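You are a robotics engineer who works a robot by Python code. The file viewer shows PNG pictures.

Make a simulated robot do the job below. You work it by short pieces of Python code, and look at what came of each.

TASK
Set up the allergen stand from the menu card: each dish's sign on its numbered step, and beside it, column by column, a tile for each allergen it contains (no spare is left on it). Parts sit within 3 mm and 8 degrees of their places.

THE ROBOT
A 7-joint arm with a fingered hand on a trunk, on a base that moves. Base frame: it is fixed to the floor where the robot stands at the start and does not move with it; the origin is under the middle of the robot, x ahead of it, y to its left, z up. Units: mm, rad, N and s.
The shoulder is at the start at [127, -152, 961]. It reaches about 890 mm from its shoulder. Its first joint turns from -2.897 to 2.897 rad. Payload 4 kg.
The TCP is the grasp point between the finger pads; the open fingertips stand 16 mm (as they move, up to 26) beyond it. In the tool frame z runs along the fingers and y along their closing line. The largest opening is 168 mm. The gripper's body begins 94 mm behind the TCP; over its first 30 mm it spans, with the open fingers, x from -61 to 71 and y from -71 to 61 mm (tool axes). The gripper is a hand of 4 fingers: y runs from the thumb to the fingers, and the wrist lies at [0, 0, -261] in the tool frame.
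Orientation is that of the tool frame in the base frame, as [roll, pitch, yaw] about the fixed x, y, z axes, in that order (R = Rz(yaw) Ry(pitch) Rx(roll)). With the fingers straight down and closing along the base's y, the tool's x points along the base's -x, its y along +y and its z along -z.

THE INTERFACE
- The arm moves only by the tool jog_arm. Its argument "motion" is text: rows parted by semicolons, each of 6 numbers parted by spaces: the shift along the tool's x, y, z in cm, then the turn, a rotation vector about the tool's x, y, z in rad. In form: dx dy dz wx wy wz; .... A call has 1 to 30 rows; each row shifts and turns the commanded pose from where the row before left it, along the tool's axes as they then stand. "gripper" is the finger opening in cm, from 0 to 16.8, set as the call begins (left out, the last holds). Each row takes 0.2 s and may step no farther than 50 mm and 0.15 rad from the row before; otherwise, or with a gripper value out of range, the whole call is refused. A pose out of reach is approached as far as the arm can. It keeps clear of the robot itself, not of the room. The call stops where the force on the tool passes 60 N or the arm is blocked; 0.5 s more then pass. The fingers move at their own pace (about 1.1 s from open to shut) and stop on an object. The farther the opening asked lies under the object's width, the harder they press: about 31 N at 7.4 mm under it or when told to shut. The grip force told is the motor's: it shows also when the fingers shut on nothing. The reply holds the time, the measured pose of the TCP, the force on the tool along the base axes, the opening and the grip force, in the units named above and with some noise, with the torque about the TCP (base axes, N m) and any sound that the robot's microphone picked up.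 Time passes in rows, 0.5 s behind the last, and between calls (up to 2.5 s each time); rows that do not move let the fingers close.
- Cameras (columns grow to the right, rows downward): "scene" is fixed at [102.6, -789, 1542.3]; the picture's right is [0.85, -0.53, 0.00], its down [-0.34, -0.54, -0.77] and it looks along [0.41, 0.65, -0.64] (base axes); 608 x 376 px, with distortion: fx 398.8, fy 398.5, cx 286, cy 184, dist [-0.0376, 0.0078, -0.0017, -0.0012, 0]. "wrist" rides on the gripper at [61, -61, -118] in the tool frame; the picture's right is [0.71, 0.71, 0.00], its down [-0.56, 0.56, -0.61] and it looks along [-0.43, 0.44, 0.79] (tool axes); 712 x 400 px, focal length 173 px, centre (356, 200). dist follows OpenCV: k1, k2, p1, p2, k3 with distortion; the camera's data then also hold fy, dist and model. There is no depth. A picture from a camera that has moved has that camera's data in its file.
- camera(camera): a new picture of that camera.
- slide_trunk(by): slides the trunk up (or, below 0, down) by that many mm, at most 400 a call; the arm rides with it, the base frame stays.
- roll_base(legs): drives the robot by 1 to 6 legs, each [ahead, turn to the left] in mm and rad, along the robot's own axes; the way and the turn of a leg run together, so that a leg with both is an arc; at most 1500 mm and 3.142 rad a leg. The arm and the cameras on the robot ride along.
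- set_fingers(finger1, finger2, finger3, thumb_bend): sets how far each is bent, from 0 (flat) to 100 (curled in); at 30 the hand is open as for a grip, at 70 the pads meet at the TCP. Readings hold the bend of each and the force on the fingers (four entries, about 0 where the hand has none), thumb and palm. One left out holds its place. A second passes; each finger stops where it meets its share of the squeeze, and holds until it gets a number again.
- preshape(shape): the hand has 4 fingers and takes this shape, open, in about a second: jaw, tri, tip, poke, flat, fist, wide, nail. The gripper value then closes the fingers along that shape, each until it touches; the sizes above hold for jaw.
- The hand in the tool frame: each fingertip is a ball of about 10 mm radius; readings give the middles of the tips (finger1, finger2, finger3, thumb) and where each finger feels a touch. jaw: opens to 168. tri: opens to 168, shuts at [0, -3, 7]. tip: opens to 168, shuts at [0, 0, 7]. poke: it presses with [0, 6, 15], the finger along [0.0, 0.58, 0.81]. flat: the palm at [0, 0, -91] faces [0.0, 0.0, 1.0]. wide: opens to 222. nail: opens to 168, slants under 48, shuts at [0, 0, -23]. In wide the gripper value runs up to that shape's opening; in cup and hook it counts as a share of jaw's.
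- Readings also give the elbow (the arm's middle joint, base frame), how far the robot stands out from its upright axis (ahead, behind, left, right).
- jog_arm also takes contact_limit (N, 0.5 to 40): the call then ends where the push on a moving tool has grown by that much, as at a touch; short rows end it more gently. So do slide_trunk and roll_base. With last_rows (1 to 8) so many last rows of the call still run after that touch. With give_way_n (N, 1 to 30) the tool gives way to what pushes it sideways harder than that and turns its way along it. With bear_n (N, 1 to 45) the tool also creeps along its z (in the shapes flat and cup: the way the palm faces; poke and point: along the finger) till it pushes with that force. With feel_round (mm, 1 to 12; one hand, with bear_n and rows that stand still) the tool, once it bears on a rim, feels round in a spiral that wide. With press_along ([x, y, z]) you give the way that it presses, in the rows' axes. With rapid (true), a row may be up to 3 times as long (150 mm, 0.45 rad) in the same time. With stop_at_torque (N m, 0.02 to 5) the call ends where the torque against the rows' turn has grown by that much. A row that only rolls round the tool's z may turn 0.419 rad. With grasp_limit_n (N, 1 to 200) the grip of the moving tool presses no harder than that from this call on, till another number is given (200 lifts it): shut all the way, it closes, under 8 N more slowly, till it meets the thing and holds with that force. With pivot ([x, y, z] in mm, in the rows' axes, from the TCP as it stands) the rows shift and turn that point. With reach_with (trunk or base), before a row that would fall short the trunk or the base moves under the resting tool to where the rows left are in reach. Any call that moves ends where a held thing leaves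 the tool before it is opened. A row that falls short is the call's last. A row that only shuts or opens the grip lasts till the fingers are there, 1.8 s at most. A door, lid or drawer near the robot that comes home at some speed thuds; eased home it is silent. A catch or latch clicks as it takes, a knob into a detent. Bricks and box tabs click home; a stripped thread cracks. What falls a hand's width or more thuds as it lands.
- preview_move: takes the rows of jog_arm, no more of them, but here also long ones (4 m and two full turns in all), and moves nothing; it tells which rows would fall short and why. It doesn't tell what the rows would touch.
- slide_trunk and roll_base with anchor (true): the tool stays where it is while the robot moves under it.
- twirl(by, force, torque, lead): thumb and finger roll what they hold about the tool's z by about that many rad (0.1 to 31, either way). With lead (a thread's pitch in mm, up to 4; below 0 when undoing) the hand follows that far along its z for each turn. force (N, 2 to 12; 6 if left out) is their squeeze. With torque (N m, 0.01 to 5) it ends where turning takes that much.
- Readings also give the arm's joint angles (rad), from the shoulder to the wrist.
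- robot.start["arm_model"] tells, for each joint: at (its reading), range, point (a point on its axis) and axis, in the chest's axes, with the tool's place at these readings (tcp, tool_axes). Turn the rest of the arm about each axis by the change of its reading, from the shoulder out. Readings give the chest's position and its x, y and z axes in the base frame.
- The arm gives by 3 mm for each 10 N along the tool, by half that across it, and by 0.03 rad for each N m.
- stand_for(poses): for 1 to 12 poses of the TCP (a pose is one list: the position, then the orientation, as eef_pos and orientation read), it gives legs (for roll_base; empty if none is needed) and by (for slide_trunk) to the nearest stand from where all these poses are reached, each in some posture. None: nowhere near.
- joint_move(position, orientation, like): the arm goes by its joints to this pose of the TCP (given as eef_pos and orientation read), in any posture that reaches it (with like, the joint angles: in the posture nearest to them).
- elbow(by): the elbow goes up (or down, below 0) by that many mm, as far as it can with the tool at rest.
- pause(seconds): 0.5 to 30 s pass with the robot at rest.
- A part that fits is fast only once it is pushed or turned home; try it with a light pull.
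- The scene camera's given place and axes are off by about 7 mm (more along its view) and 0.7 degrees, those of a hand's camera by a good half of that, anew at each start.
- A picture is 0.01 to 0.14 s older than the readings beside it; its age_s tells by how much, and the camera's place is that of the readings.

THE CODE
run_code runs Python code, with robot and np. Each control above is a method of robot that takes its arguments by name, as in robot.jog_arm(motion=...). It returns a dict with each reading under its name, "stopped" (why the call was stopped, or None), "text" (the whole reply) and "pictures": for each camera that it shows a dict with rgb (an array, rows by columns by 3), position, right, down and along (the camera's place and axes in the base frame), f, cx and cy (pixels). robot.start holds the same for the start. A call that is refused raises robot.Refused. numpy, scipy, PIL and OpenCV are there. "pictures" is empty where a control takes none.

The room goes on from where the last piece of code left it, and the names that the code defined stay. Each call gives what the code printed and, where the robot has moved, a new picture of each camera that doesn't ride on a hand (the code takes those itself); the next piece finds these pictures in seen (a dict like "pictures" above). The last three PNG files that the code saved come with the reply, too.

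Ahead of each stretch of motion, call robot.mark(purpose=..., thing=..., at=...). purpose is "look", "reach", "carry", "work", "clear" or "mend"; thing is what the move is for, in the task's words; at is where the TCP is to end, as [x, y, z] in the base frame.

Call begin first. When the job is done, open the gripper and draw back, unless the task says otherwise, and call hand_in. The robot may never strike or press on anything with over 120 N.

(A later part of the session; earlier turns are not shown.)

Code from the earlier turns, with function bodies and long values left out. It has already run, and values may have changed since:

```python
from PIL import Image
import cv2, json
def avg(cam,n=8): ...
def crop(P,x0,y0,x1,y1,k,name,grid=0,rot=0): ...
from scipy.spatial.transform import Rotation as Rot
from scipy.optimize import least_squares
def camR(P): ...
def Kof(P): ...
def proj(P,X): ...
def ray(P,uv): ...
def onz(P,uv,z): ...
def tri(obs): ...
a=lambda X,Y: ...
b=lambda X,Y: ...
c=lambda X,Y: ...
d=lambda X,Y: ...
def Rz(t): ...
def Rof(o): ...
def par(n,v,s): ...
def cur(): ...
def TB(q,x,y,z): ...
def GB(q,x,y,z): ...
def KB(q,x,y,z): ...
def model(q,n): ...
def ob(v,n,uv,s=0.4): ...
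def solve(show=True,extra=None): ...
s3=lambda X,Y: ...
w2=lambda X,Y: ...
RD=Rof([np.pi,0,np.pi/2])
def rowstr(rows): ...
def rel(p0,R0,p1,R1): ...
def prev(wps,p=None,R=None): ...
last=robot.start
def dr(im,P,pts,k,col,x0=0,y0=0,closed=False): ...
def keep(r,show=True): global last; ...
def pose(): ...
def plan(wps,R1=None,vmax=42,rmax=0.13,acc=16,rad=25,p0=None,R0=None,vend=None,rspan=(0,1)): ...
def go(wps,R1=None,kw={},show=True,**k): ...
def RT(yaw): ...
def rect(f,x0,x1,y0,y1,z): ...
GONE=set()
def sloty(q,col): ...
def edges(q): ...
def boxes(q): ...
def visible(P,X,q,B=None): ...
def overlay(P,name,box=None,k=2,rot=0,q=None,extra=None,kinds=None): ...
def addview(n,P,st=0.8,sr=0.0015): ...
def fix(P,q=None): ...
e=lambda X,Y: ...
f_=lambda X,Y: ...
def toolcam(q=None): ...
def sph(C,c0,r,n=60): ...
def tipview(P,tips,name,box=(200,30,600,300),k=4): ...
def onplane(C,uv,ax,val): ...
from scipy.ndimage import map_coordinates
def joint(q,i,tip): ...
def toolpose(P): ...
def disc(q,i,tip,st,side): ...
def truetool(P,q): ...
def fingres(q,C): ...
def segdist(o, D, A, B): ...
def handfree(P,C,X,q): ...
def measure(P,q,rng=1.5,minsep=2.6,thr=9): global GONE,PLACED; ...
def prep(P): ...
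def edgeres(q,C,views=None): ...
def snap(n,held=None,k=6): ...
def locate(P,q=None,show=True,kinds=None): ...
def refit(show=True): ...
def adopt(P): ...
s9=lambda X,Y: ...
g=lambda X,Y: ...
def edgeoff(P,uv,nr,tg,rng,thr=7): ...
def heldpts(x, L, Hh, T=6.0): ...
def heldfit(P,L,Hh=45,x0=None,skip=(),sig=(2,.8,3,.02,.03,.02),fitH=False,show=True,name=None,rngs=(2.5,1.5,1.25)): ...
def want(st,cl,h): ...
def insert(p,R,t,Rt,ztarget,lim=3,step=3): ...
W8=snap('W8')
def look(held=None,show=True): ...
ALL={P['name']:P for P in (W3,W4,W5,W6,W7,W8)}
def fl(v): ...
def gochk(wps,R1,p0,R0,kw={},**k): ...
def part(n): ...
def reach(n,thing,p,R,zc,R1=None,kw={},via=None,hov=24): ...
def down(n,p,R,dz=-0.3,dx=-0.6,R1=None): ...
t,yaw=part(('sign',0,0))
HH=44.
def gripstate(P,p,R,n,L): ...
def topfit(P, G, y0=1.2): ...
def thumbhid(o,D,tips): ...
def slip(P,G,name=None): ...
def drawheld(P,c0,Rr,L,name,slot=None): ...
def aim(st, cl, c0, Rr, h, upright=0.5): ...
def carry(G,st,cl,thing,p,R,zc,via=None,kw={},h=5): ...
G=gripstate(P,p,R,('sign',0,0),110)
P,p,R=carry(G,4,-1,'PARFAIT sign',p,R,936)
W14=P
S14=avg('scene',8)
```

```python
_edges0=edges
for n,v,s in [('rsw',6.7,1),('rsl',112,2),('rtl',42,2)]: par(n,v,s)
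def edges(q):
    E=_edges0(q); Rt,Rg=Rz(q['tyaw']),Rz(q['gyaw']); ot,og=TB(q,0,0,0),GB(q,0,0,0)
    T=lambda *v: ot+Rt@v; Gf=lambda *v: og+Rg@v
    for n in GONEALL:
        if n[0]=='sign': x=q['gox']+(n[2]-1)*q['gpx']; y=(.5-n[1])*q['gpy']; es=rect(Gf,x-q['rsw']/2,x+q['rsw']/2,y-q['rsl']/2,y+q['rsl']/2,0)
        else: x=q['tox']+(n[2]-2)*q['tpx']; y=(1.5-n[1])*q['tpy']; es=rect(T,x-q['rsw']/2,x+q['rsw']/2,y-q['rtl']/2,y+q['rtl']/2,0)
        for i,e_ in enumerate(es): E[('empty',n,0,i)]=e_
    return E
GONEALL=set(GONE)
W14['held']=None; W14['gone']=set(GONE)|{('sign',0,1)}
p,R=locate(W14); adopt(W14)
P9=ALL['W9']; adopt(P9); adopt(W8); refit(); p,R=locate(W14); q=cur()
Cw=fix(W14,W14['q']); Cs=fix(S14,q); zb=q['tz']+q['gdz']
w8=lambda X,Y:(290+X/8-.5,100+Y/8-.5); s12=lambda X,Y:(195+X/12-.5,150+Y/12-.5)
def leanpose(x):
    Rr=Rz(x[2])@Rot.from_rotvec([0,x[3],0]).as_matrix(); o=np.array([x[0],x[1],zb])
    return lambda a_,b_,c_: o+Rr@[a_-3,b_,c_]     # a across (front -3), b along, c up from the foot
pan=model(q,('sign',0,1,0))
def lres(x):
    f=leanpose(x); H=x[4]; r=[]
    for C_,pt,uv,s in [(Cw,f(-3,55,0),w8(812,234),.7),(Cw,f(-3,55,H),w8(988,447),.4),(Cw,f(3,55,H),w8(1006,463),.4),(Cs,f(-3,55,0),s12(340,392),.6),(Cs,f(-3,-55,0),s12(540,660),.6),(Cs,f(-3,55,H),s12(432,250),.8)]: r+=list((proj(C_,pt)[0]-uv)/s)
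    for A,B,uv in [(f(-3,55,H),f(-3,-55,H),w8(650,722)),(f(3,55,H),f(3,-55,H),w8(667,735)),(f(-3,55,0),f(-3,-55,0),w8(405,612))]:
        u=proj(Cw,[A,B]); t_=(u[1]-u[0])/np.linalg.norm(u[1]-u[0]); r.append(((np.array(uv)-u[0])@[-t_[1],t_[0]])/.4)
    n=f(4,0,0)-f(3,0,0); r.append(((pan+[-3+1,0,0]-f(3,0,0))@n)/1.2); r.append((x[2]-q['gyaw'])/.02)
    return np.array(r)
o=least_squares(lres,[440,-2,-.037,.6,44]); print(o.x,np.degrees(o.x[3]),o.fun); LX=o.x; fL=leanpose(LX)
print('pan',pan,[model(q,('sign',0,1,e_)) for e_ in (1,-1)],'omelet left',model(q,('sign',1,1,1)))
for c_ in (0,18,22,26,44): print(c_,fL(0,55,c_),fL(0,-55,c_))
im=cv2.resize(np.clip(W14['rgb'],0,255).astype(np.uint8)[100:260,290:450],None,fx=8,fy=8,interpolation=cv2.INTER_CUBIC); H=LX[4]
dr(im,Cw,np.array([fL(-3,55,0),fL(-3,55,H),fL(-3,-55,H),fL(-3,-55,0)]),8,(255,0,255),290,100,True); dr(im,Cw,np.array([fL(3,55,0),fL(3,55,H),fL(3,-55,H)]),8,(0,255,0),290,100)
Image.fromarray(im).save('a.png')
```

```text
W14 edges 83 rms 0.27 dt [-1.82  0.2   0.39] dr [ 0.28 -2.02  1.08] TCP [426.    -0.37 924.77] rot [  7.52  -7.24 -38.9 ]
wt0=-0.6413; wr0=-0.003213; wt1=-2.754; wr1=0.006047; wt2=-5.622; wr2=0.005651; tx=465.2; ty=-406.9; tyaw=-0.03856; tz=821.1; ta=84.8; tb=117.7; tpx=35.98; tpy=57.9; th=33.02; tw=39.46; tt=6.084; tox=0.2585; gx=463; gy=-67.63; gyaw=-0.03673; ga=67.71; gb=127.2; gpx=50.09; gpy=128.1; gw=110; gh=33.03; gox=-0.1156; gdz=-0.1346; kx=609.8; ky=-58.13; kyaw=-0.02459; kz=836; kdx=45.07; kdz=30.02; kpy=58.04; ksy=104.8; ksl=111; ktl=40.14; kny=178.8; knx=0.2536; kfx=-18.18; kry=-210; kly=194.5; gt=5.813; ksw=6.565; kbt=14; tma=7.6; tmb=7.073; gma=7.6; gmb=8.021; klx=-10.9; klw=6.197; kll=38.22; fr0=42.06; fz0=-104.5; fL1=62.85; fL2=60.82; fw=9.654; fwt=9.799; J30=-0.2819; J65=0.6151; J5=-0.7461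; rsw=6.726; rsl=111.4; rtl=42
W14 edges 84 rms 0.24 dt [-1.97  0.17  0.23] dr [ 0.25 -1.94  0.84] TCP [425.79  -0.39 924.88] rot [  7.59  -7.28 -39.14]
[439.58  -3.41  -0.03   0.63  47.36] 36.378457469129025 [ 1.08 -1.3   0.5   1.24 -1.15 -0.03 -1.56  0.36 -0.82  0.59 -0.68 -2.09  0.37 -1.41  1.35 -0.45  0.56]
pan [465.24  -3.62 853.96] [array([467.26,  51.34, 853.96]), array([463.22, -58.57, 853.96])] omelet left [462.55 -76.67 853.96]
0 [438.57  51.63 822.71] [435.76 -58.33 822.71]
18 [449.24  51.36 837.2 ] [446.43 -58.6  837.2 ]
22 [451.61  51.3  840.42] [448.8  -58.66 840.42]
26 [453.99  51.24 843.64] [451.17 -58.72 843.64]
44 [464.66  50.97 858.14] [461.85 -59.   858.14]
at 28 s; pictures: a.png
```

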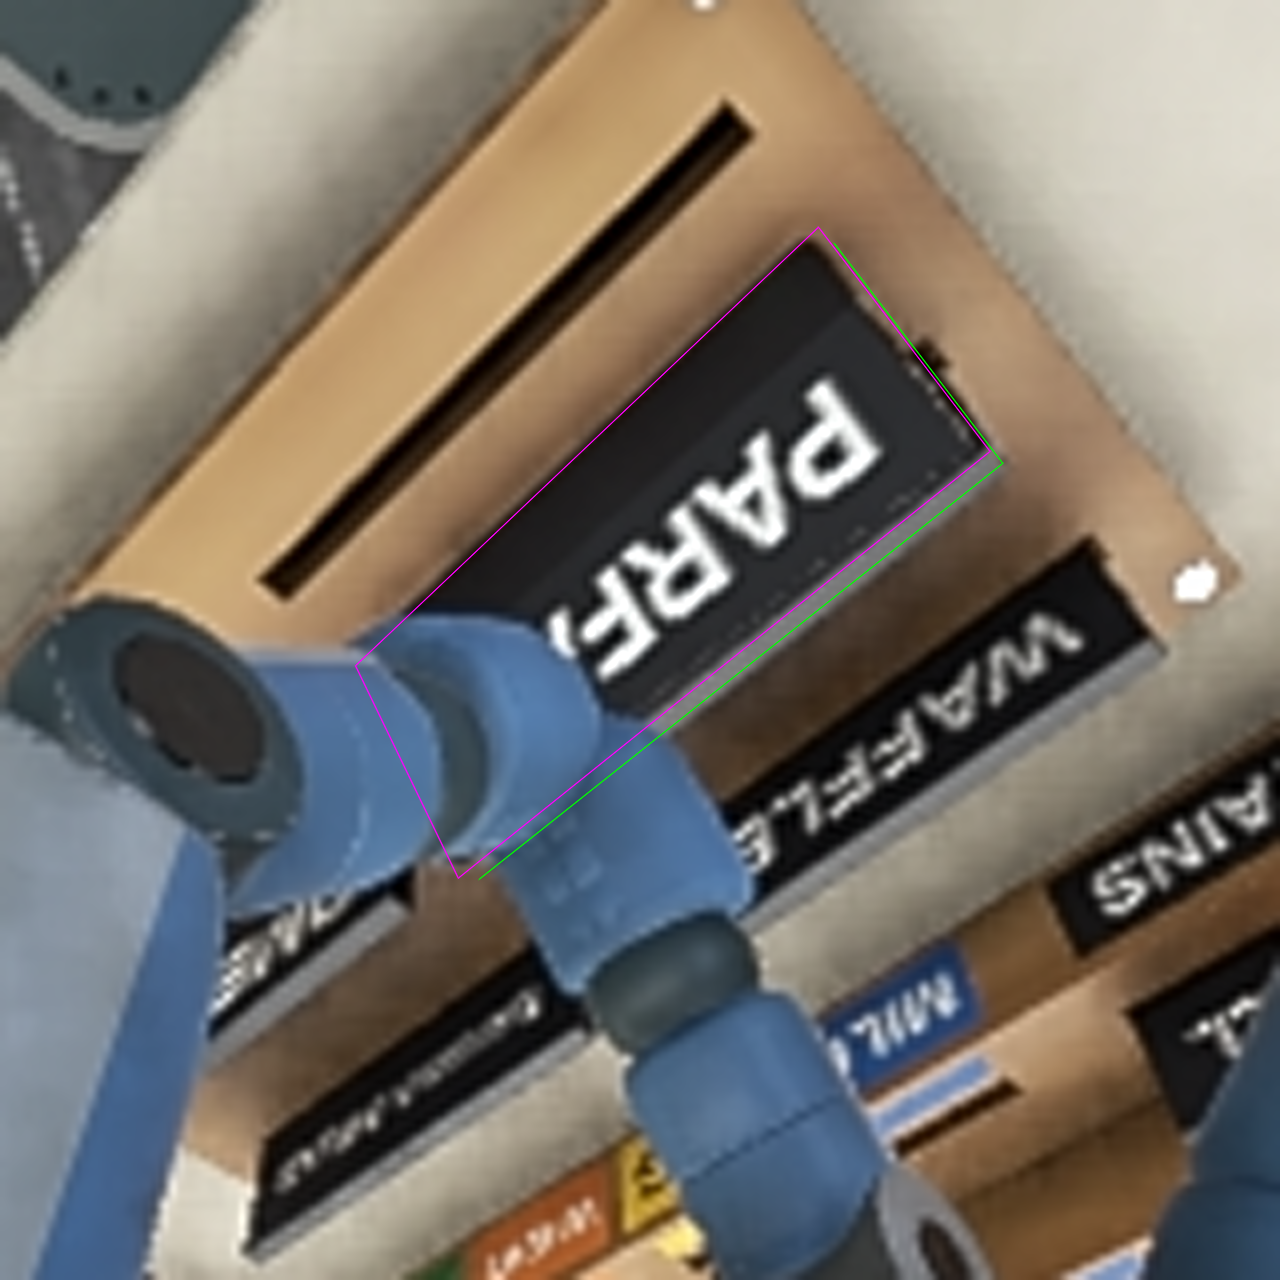

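```python
gp=fL(0,0,19.5); print(gp)
robot.mark(purpose='mend',thing='PARFAIT sign',at=fl(gp+[0,0,10]))
keep(robot.set_fingers(finger1=41,finger3=41,finger2=92,thumb_bend=92)); print(last['text'])
P,p,R=look()
crop(P,180,40,560,330,4,'w.png',20,rot=2)
S15=avg('scene',6); crop(S15,180,100,300,230,9,'s.png',10)
```

```text
[448.73  -3.64 838.41]
t 29.1 p [425.3, -1.2, 924.6] o [3.132, -0.005, 1.53] F [0.3, -0.2, 0.4] w 88.4 gf 0.1 ff [0.0, 0.0, 0.0, 0.0, 0.0, 0.0]   
time_s: 29.1
eef_pos: [425.3, -1.2, 924.6]
orientation: [3.132, -0.005, 1.53]
ft_force: [0.3, -0.2, 0.4]
mean force: [0.23, -0.19, -0.04]
torque: [0.01, -0.01, 0.02]
width: 88.4
gripper_force: 0.1
shape: fingers
bend: [23.0, 66.0, 32.0, 83.0]
finger forces: [0.0, 0.0, 0.0, 0.0, 0.0, 0.0]
fingertips: [[102.9, 0.2, 1.5], [0.3, 16.5, 8.0], [-88.5, -0.7, 6.5], [-0.1, 7.2, -5.2]]
joint angles: [1.26, -1.894, -0.127, 2.255, 0.002, 1.004, 0.675]
elbow: [214.0, -158.1, 1305.1]
trunk travel left (down, up): [-526.0, 64.0]
robot x, y, heading: [100.2, 3.3, 0.0]
stands out: [392.0, 255.0, 267.0, 267.0]
chest position: [100.5, -0.3, 1043.0]
chest axes: [[1.0, 0.0, 0.0], [0.0, 1.0, 0.0], [0.0, 0.0, 1.0]]
W15 edges 96 rms 0.38 dt [0.06 0.46 0.74] dr [ 0.03 -2.72  2.75] TCP [425.41  -0.52 924.9 ] rot [  7.75  -6.29 -39.63]
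at 29 s; pictures: scene, w.png, s.png
```

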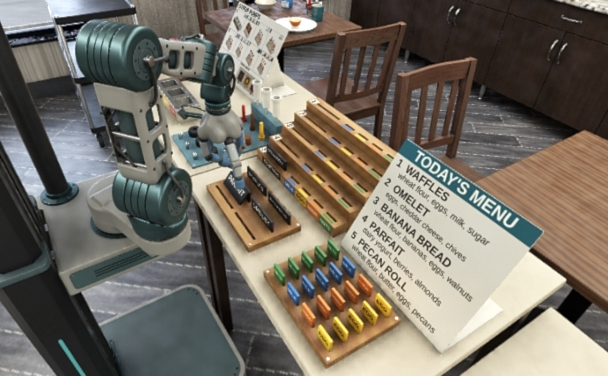

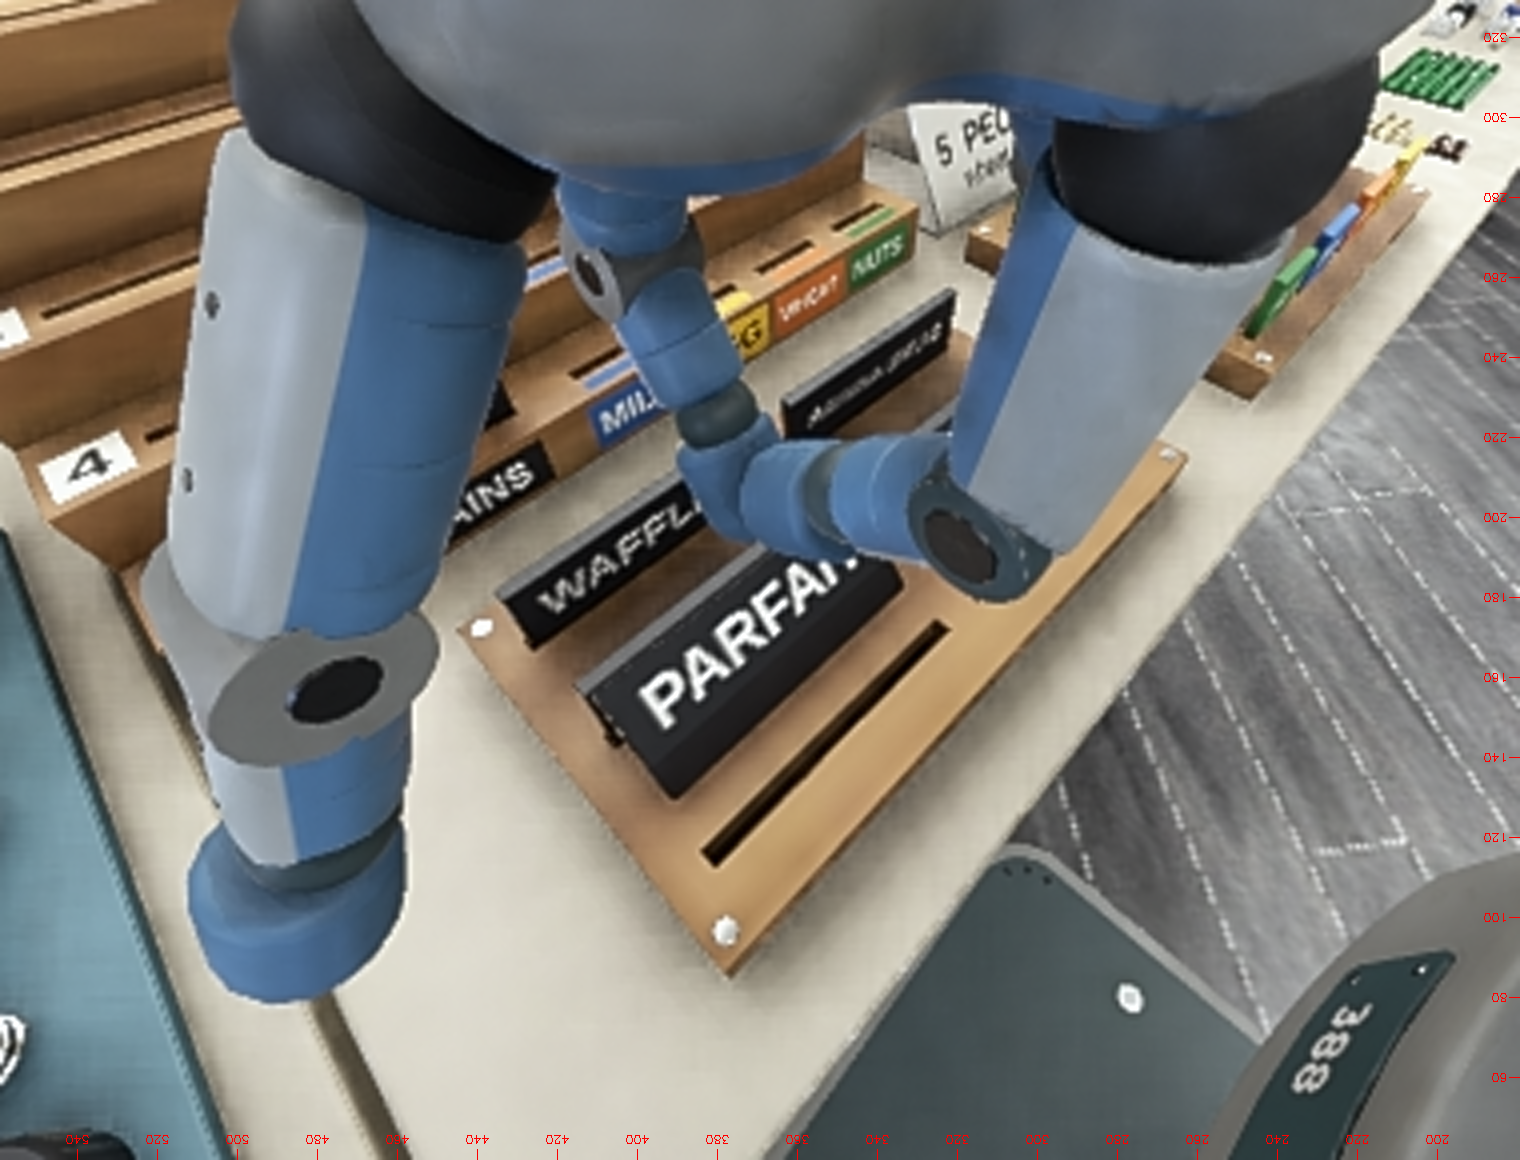

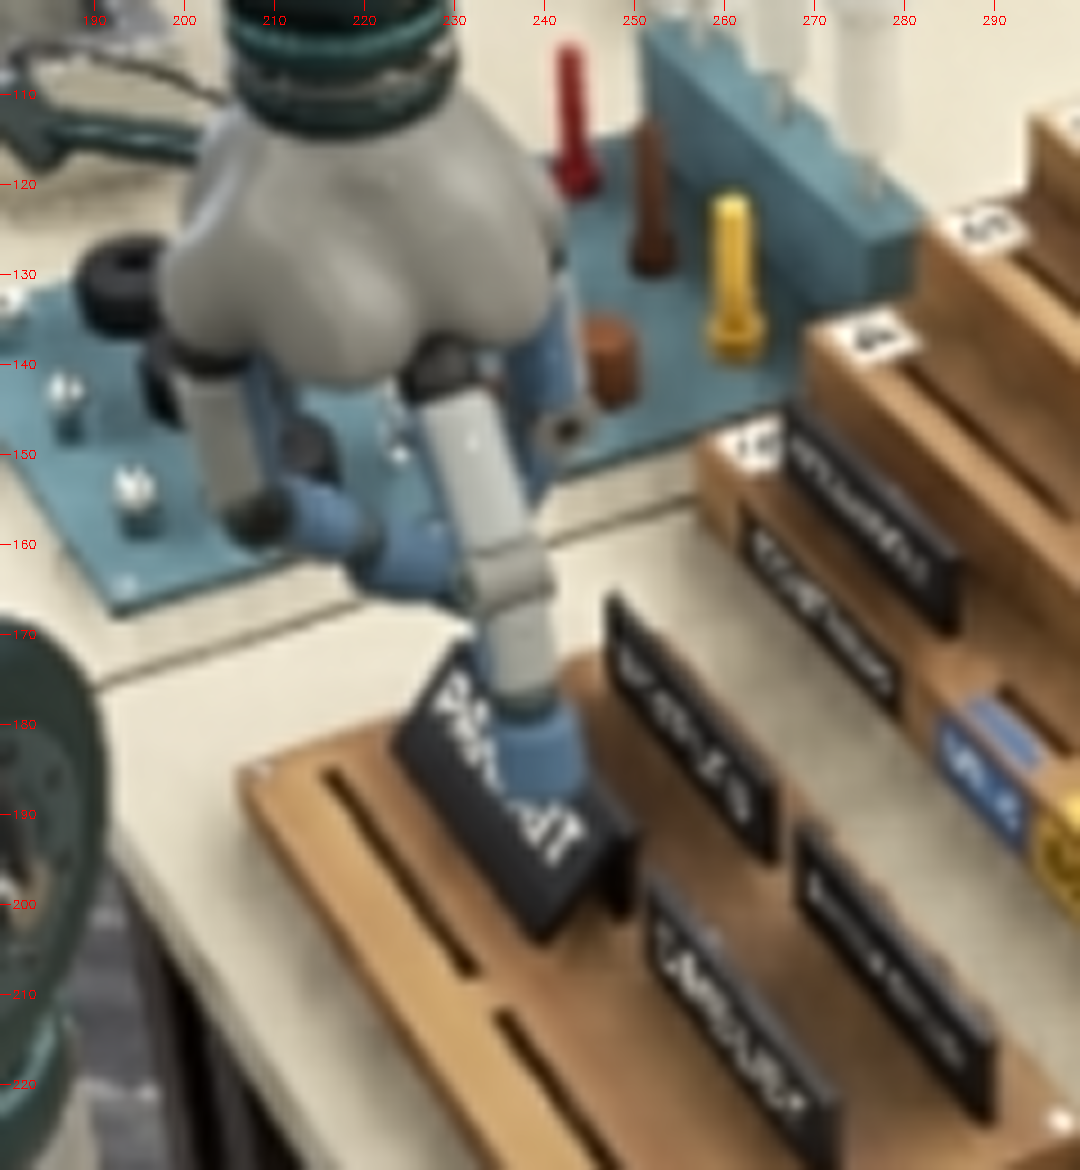

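```python
keep(robot.set_fingers(finger2=0)); print(last['bend'],last['fingertips'])
keep(robot.set_fingers(thumb_bend=100)); print(last['bend'],last['fingertips'])
```

```text
t 30.5 p [425.3, -1.2, 924.6] o [3.132, -0.005, 1.53] F [-0.3, 0.7, -0.2] w 72.2 gf 0.0 ff [0.1, 0.0, 0.1, 0.0, 0.0, 0.0]   
[36.0, 39.0, 41.0, 92.0] [[80.7, 0.5, 6.9], [0.4, 73.0, 12.2], [-71.8, -0.2, 5.9], [0.3, 20.8, -17.8]]
t 31.7 p [425.3, -1.2, 924.6] o [3.132, -0.005, 1.53] F [-0.2, 0.2, 0.0] w 69.5 gf 0.1 ff [0.0, 0.0, 0.0, 0.0, 0.1, 0.0]   
[41.0, 5.0, 41.0, 100.0] [[69.9, 1.2, 7.7], [0.0, 123.8, -12.8], [-71.8, -0.2, 5.9], [0.0, 26.9, -29.3]]
at 32 s; pictures: scene
```

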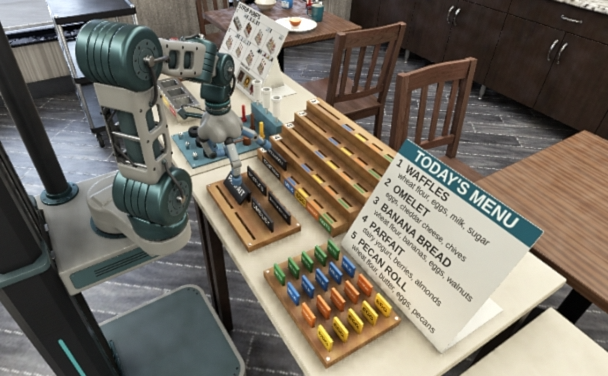

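```python
yawL=LX[2]; tg=gp+Rz(yawL)@[-1.7,0.95,6.8]
P,p,R=look()
go([[tg[0],tg[1],895],[tg[0],tg[1],874]],RT(yawL),p0=p,R0=R,vmax=20,acc=10,rspan=(0,.7)); print(last['bend'],last['fingertips'])
P,p,R=look(); P['gone']|={('sign',0,1)}; p,R=locate(P); print(tg-p)
def leanview(P,name,f,H):
    Cw=fix(P,P['q']); im=cv2.resize(np.clip((P['rgb']/255)**.8*255,0,255).astype(np.uint8)[90:260,280:460],None,fx=7,fy=7,interpolation=cv2.INTER_CUBIC)
    dr(im,Cw,np.array([f(-3,55,0),f(-3,55,H),f(-3,-55,H),f(-3,-55,0)]),7,(255,0,255),280,90,True); dr(im,Cw,np.array([f(3,55,0),f(3,55,H),f(3,-55,H)]),7,(0,255,0),280,90)
    Image.fromarray(im).save(name)
leanview(P,'a.png',fL,LX[4])
```

```text
W16 edges 108 rms 0.43 dt [0.25 0.48 0.68] dr [-0.02 -2.21  3.2 ] TCP [425.48  -0.42 924.96] rot [  7.29  -5.88 -39.67]
t 33.1 p [447.6, -2.8, 872.7] o [3.14, 0.001, 1.543] F [-0.4, 0.0, -0.1] w 69.5 gf 0.0 ff [0.0, 0.0, 0.0, 0.0, 0.1, 0.0]   
[41.0, 4.0, 41.0, 100.0] [[69.9, 1.2, 7.7], [-0.1, 124.3, -13.6], [-71.8, -0.2, 5.9], [0.0, 26.9, -29.3]]
W17 edges 132 rms 0.37 dt [-0.98  0.12  0.16] dr [-2.56  0.36  1.42] TCP [446.32  -2.52 873.  ] rot [  2.32   1.47 -26.36]
W17 edges 122 rms 0.24 dt [-1.04 -0.31  0.31] dr [-1.11  0.15  1.3 ] TCP [446.26  -2.48 872.75] rot [  1.45   0.29 -26.32]
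[  0.79  -0.17 -27.54]
at 33 s; pictures: scene, a.png
```

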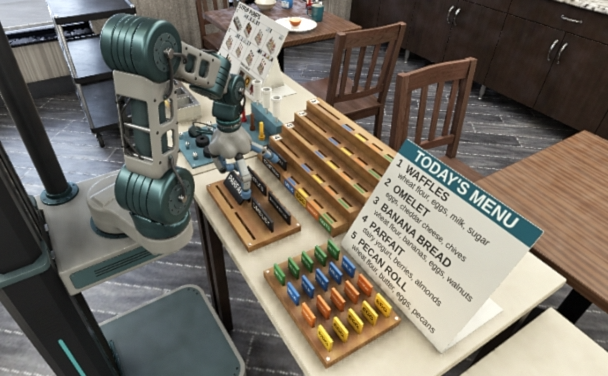

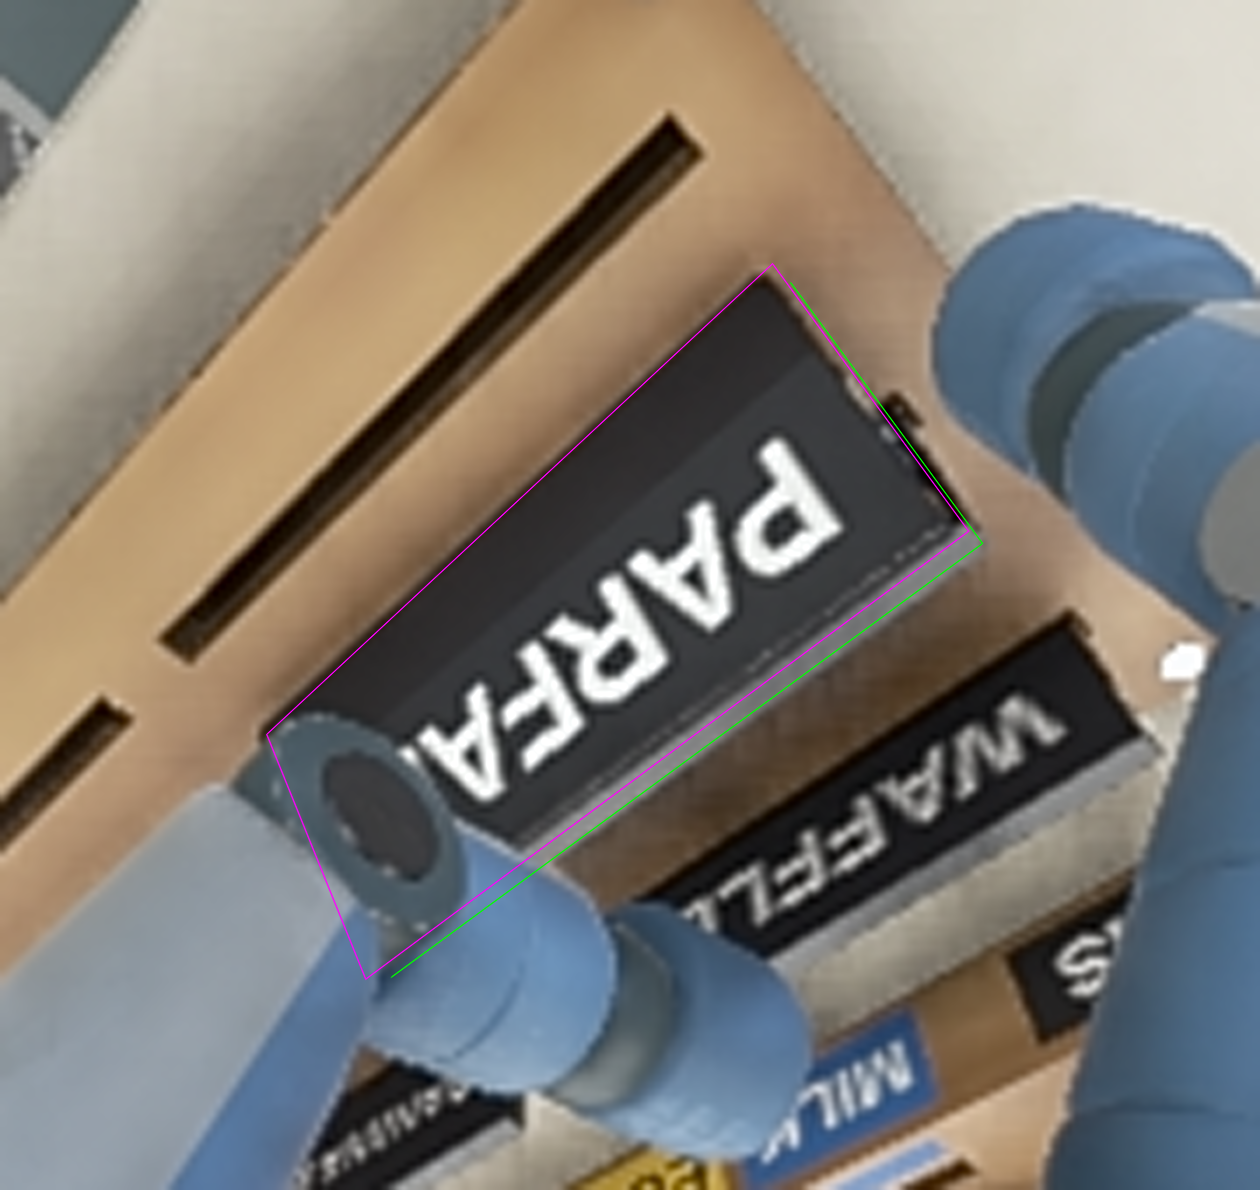

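```python
W17=P; adopt(W17)
def edgepts(P,C,segs,rng):
    M=[]
    for k,(A,B,t0,t1) in segs.items():
        uv=proj(C,[A,B]); tg_=(uv[1]-uv[0])/np.linalg.norm(uv[1]-uv[0]); nr=np.array([-tg_[1],tg_[0]])
        for t in np.linspace(t0,t1,12):
            u=proj(C,A+t*(B-A))[0]; of=edgeoff(P,u,nr,tg_,rng)
            if of is not None: M.append((k,t,u+of*nr,nr))
    return M
def lsegs(f,H,t1): return {'b':(f(-3,55,0),f(-3,-55,0),.05,t1[0]),'tn':(f(-3,55,H),f(-3,-55,H),.04,t1[1]),'tf':(f(3,55,H),f(3,-55,H),.04,t1[1]),'l':(f(-3,55,0),f(-3,55,H),.08,.35),'tl':(f(-3,55,H),f(3,55,H),.4,.6)}
vs=[(W14,fix(W14,W14['q']),(.7,.45)),(W17,fix(W17,W17['q']),(.85,.6))]; x=LX.copy()
for rng in (2,1.5,1.25):
    Ms=[edgepts(P_,C_,lsegs(leanpose(x),x[4],t1),rng) for P_,C_,t1 in vs]
    def res(x):
        f=leanpose(x); r=[]
        for (P_,C_,t1),M in zip(vs,Ms):
            Sg=lsegs(f,x[4],t1); X=np.array([Sg[k][0]+t*(Sg[k][1]-Sg[k][0]) for k,t,*_ in M]); r+=list(((proj(C_,X)-[m[2] for m in M])*[m[3] for m in M]).sum(1)/.5)
        n=f(4,0,0)-f(3,0,0); r.append(((pan+[-2,0,0]-f(3,0,0))@n)/.8)
        return np.array(r)
    o=least_squares(res,x,loss='soft_l1'); x=o.x
print(x*[1,1,1000,57.3,1],o.fun.std(),o.fun[-1]); LX=x; fL=leanpose(LX); leanview(W17,'a.png',fL,LX[4])
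gp=fL(0,0,19.5); yawL=LX[2]; tg=gp+Rz(yawL)@[-1.7,0.95,6.8]; print(gp,tg-p)
```

```text
[438.63  -4.34  24.45  43.46  45.94] 1.5924033295127131 -6.056302504603977
[449.86  -4.06 837.15] [  1.88  -0.67 -28.8 ]
at 33 s; pictures: a.png
```

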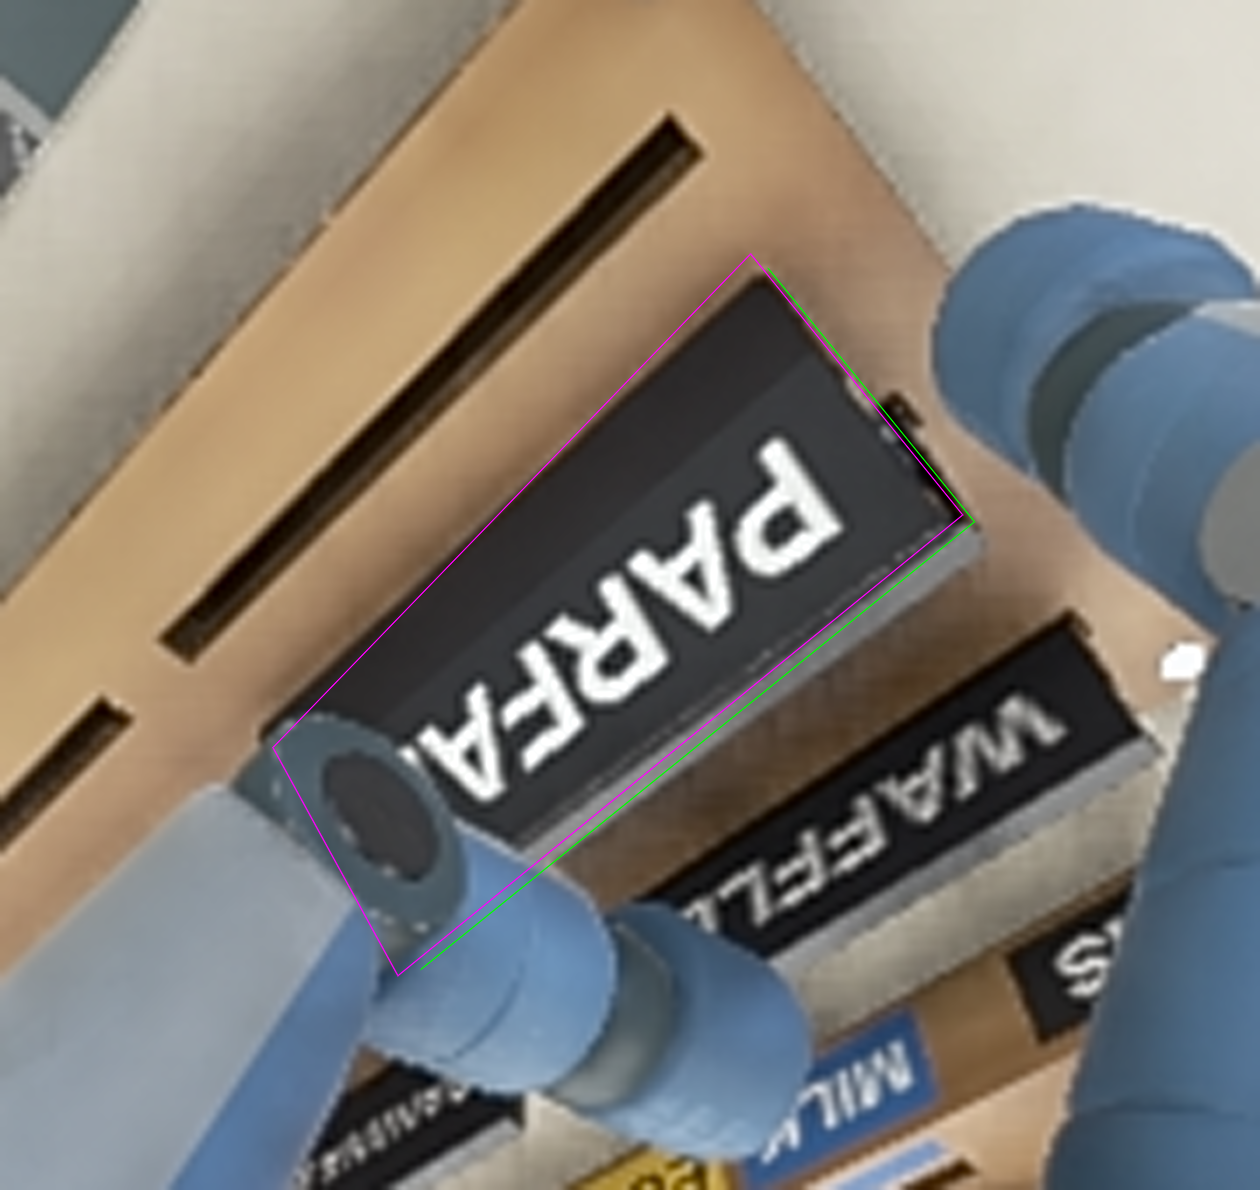

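```python
w7=lambda X,Y:(280+X/7-.5,90+Y/7-.5); Cw=fix(W17,W17['q'])
crop((W17['rgb']/255)**.7*255,375,115,435,185,18,'b.png',5)
def lres(x):
    f=leanpose(x); H=x[4]; r=[]
    for pt,uv,s in [(f(-3,55,0),w7(771,270),.6),(f(-3,-55,0),w7(260,728),.6),(f(-3,55,H),w7(966,521),.4),(f(3,55,H),w7(985,543),.6)]: r+=list((proj(Cw,pt)[0]-uv)/s)
    for A,B,uv in [(f(-3,55,H),f(-3,-55,H),w7(515,845)),(f(3,55,H),f(3,-55,H),w7(548,866)),(f(-3,55,0),f(-3,-55,0),w7(500,512))]:
        u=proj(Cw,[A,B]); t_=(u[1]-u[0])/np.linalg.norm(u[1]-u[0]); r.append(((np.array(uv)-u[0])@[-t_[1],t_[0]])/.4)
    n=f(4,0,0)-f(3,0,0); r.append(((pan+[-2,0,0]-f(3,0,0))@n)/1.0); r.append((x[2]-q['gyaw'])/.01)
    return np.array(r)
o=least_squares(lres,[440,-3,-.037,.6,46],x_scale=[1,1,.01,.02,1]); LX=o.x; print(LX*[1,1,1000,57.3,1],o.fun); fL=leanpose(LX); leanview(W17,'a.png',fL,LX[4])
gp=fL(0,0,19.5); yawL=LX[2]; tg=gp+Rz(yawL)@[-1.7,0.95,6.8]; print(gp,tg-p)
```

```text
[439.53  -3.   -34.52  33.64  47.43] [ 1.13 -1.96  1.14  0.29 -0.3   1.56 -1.14 -0.71  3.27 -3.69  0.54  1.45  0.22]
[447.82  -3.29 838.83] [ -0.1    0.2  -27.12]
at 33 s; pictures: b.png, a.png
```

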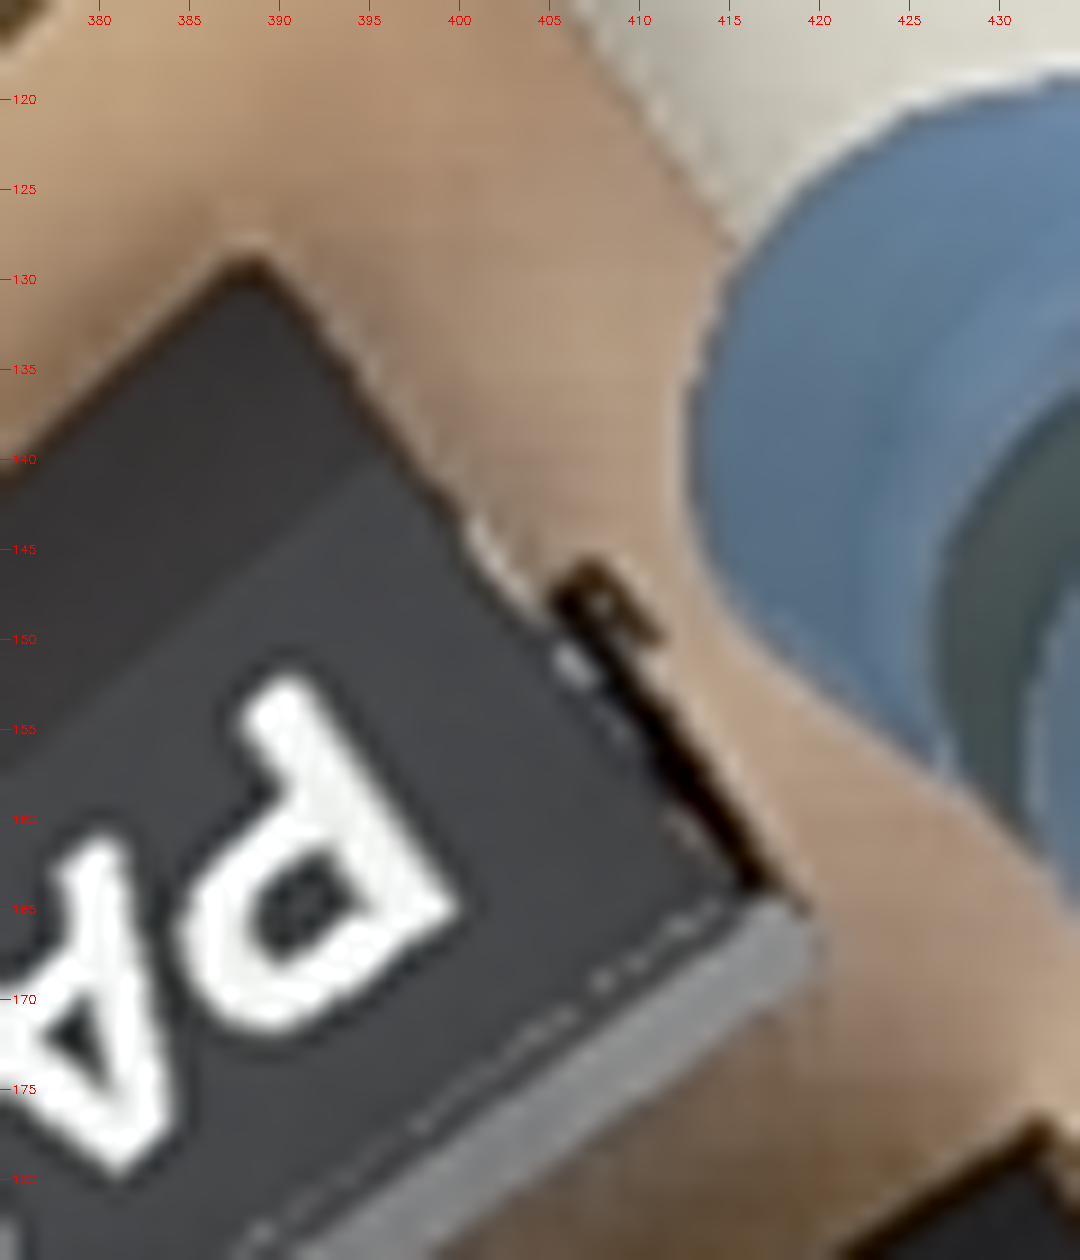

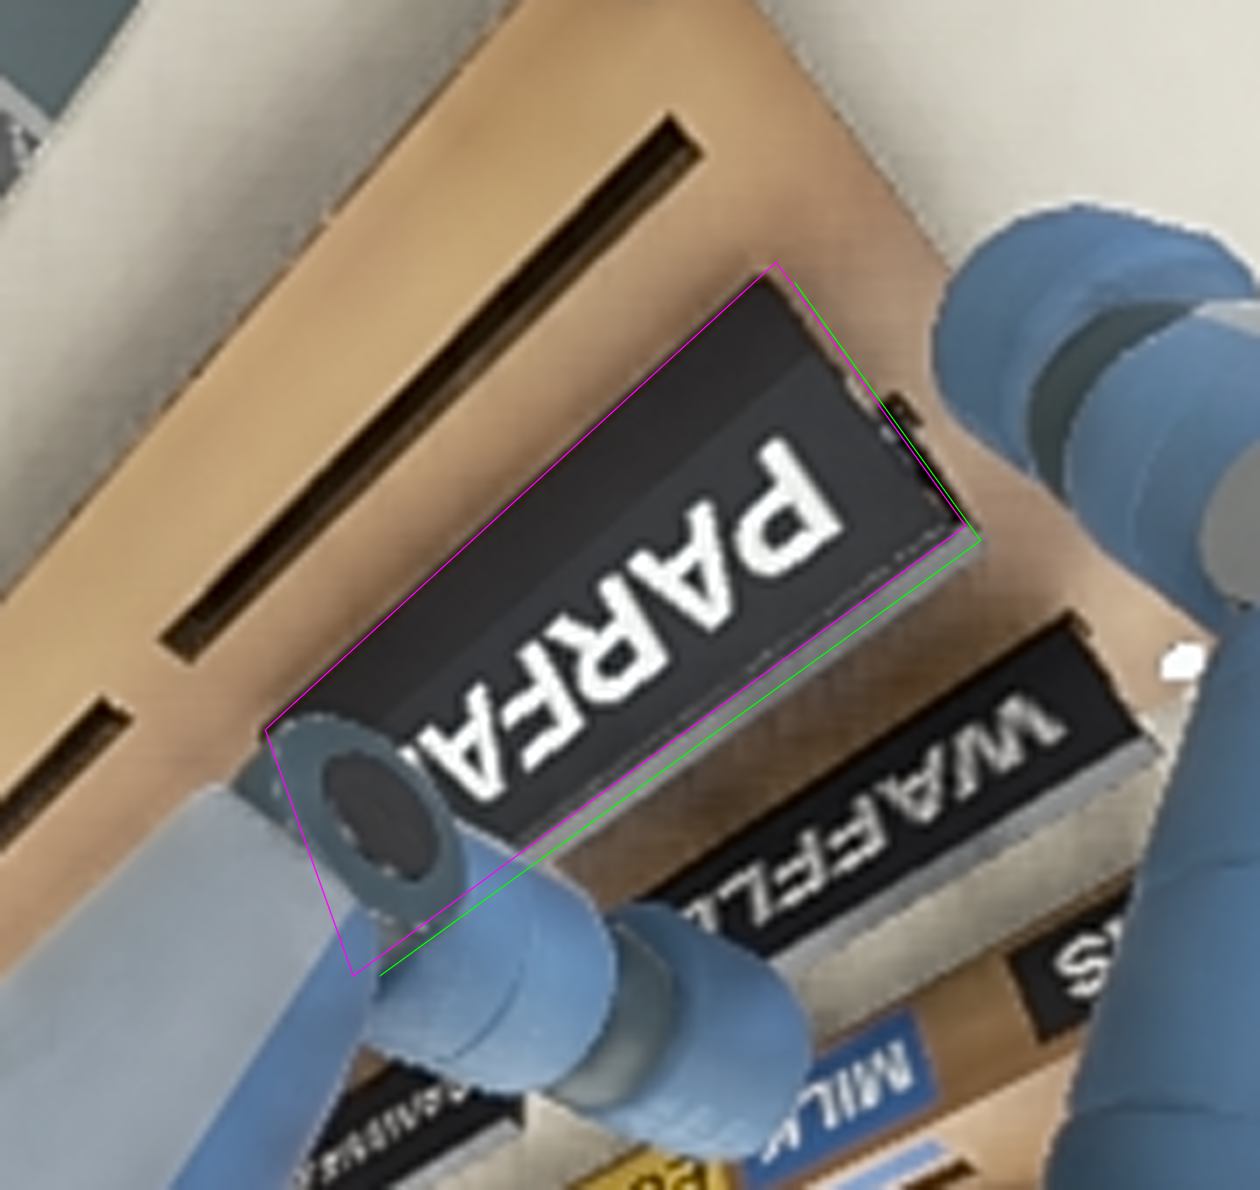

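```python
w18=lambda X,Y:(375+X/18-.5,115+Y/18-.5); C14=fix(W14,W14['q'])
def lres(x):
    f=leanpose(x); H=x[4]; r=[]
    for C_,pt,uv,s in [(Cw,f(-3,55,0),w18(250,238),.4),(Cw,f(-3,-55,0),w7(260,728),.6),(Cw,f(0,55,H),w18(725,900),.5),(C14,f(-3,55,0),w8(812,234),.5),(Cs,f(-3,55,0),s12(340,392),.5),(Cs,f(-3,-55,0),s12(540,660),.5),(Cs,f(-3,55,H),s12(432,250),1)]: r+=list((proj(C_,pt)[0]-uv)/s)
    for C_,A,B,uv in [(Cw,f(0,55,H),f(0,-55,H),w18(260,1228)),(Cw,f(0,55,H),f(0,-55,H),w7(520,834)),(Cw,f(-3,55,0),f(-3,-55,0),w7(500,512)),(C14,f(0,55,H),f(0,-55,H),w8(830,552))]:
        u=proj(C_,[A,B]); t_=(u[1]-u[0])/np.linalg.norm(u[1]-u[0]); r.append(((np.array(uv)-u[0])@[-t_[1],t_[0]])/.4)
    r.append(((f(3,0,H)-pan)[0]+2.5)/1.2); r.append((x[2]-q['gyaw'])/.01)
    return np.array(r)
o=least_squares(lres,[432,-3,-.037,.8,44],x_scale=[1,1,.01,.02,1]); LX=o.x; print(LX*[1,1,1000,57.3,1],o.fun); fL=leanpose(LX); leanview(W17,'a.png',fL,LX[4])
for c_ in (0,22,25,LX[4]): print(c_,fL(0,0,c_))
```

```text
[439.19  -4.66 -36.95  33.26  44.28] [ 0.98  0.81 -0.74  1.21 -0.61 -1.2  -0.03 -0.38 -1.45  1.02 -1.36  1.68 -1.5  -0.6   0.16  0.38 -0.16  0.77  0.6  -0.02]
0 [436.68  -4.57 822.58]
22 [448.74  -5.01 840.97]
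25 [450.38  -5.07 843.48]
44.277263587129454 [460.94  -5.47 859.6 ]
at 33 s; pictures: a.png
```

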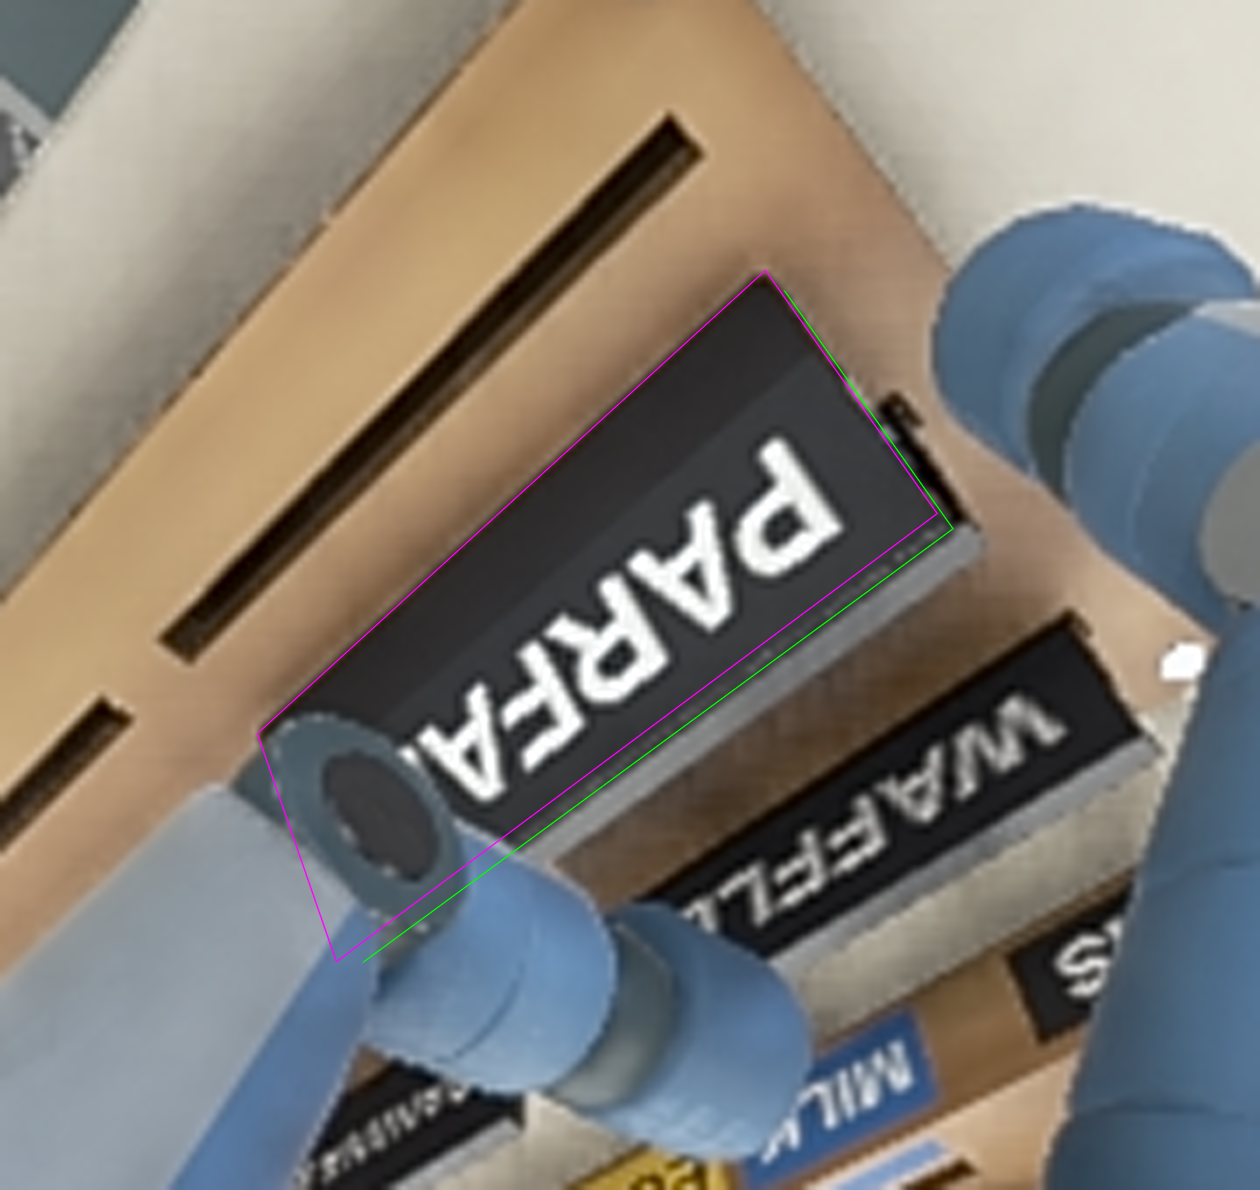

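```python
gp=fL(0,0,20.5); yawL=LX[2]; tg=gp+Rz(yawL)@[-1.7,0.95,6.8]; print(gp,tg-p)
go([[tg[0],tg[1],p[2]-8],tg],RT(yawL),p0=p,R0=R,rspan=(0,.3),vmax=5,acc=5,rad=3,kw=dict(contact_limit=3,grasp_limit_n=14))
P,p,R=look(); P['gone']|={('sign',0,1)}; p,R=locate(P); print(tg-p,last.get('touch')); W18=P
if not last['stopped'] and np.abs(tg-p).max()<1.8:
    keep(robot.set_fingers(finger1=53,finger3=53)); print(last['bend'],last['fingertips'],last.get('touch'))
    P,p,R=look(); P['gone']|={('sign',0,1)}; p,R=locate(P)
leanview(P,'a.png',fL,LX[4])
```

```text
[447.91  -4.98 839.72] [ -0.01  -1.49 -26.23]
t 35.1 p [448.6, -4.8, 847.9] o [3.141, 0.001, 1.534] F [-0.1, 0.1, -0.2] w 69.5 gf 0.0 ff [0.1, 0.0, 0.0, 0.0, 0.0, 0.0]   
W18 edges 127 rms 0.34 dt [-0.06  0.89 -0.58] dr [-3.37  0.16  1.71] TCP [447.34  -4.17 847.94] rot [  2.72   1.28 -35.31]
W18 edges 119 rms 0.32 dt [-0.12  0.32 -0.35] dr [-1.16 -0.28  1.33] TCP [447.32  -4.14 847.62] rot [  1.53  -0.67 -35.34]
[-1.07  0.17 -1.1 ] None
t 36.0 p [448.1, -4.6, 847.8] o [3.141, 0.001, 1.534] F [0.3, 0.0, -1.4] w 63.8 gf 4.3 ff [4.0, 0.1, 3.8, 0.1, 0.0, 0.1]   
[45.0, 4.0, 45.0, 100.0] [[62.0, -0.4, 7.8], [-0.1, 124.3, -13.6], [-63.1, -0.5, 6.4], [0.0, 26.9, -29.3]] [[55.5, -0.2, 8.2], None, [-55.2, -0.1, 7.9], None]
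W19 edges 127 rms 0.36 dt [0.23 1.3  0.68] dr [-1.89 -0.23  1.15] TCP [447.1   -4.14 847.97] rot [  2.92   1.58 -34.96]
W19 edges 120 rms 0.28 dt [0.16 0.72 0.93] dr [ 0.32 -0.74  0.73] TCP [447.08  -4.1  847.62] rot [  1.79  -0.42 -34.97]
at 36 s; pictures: scene, a.png
```

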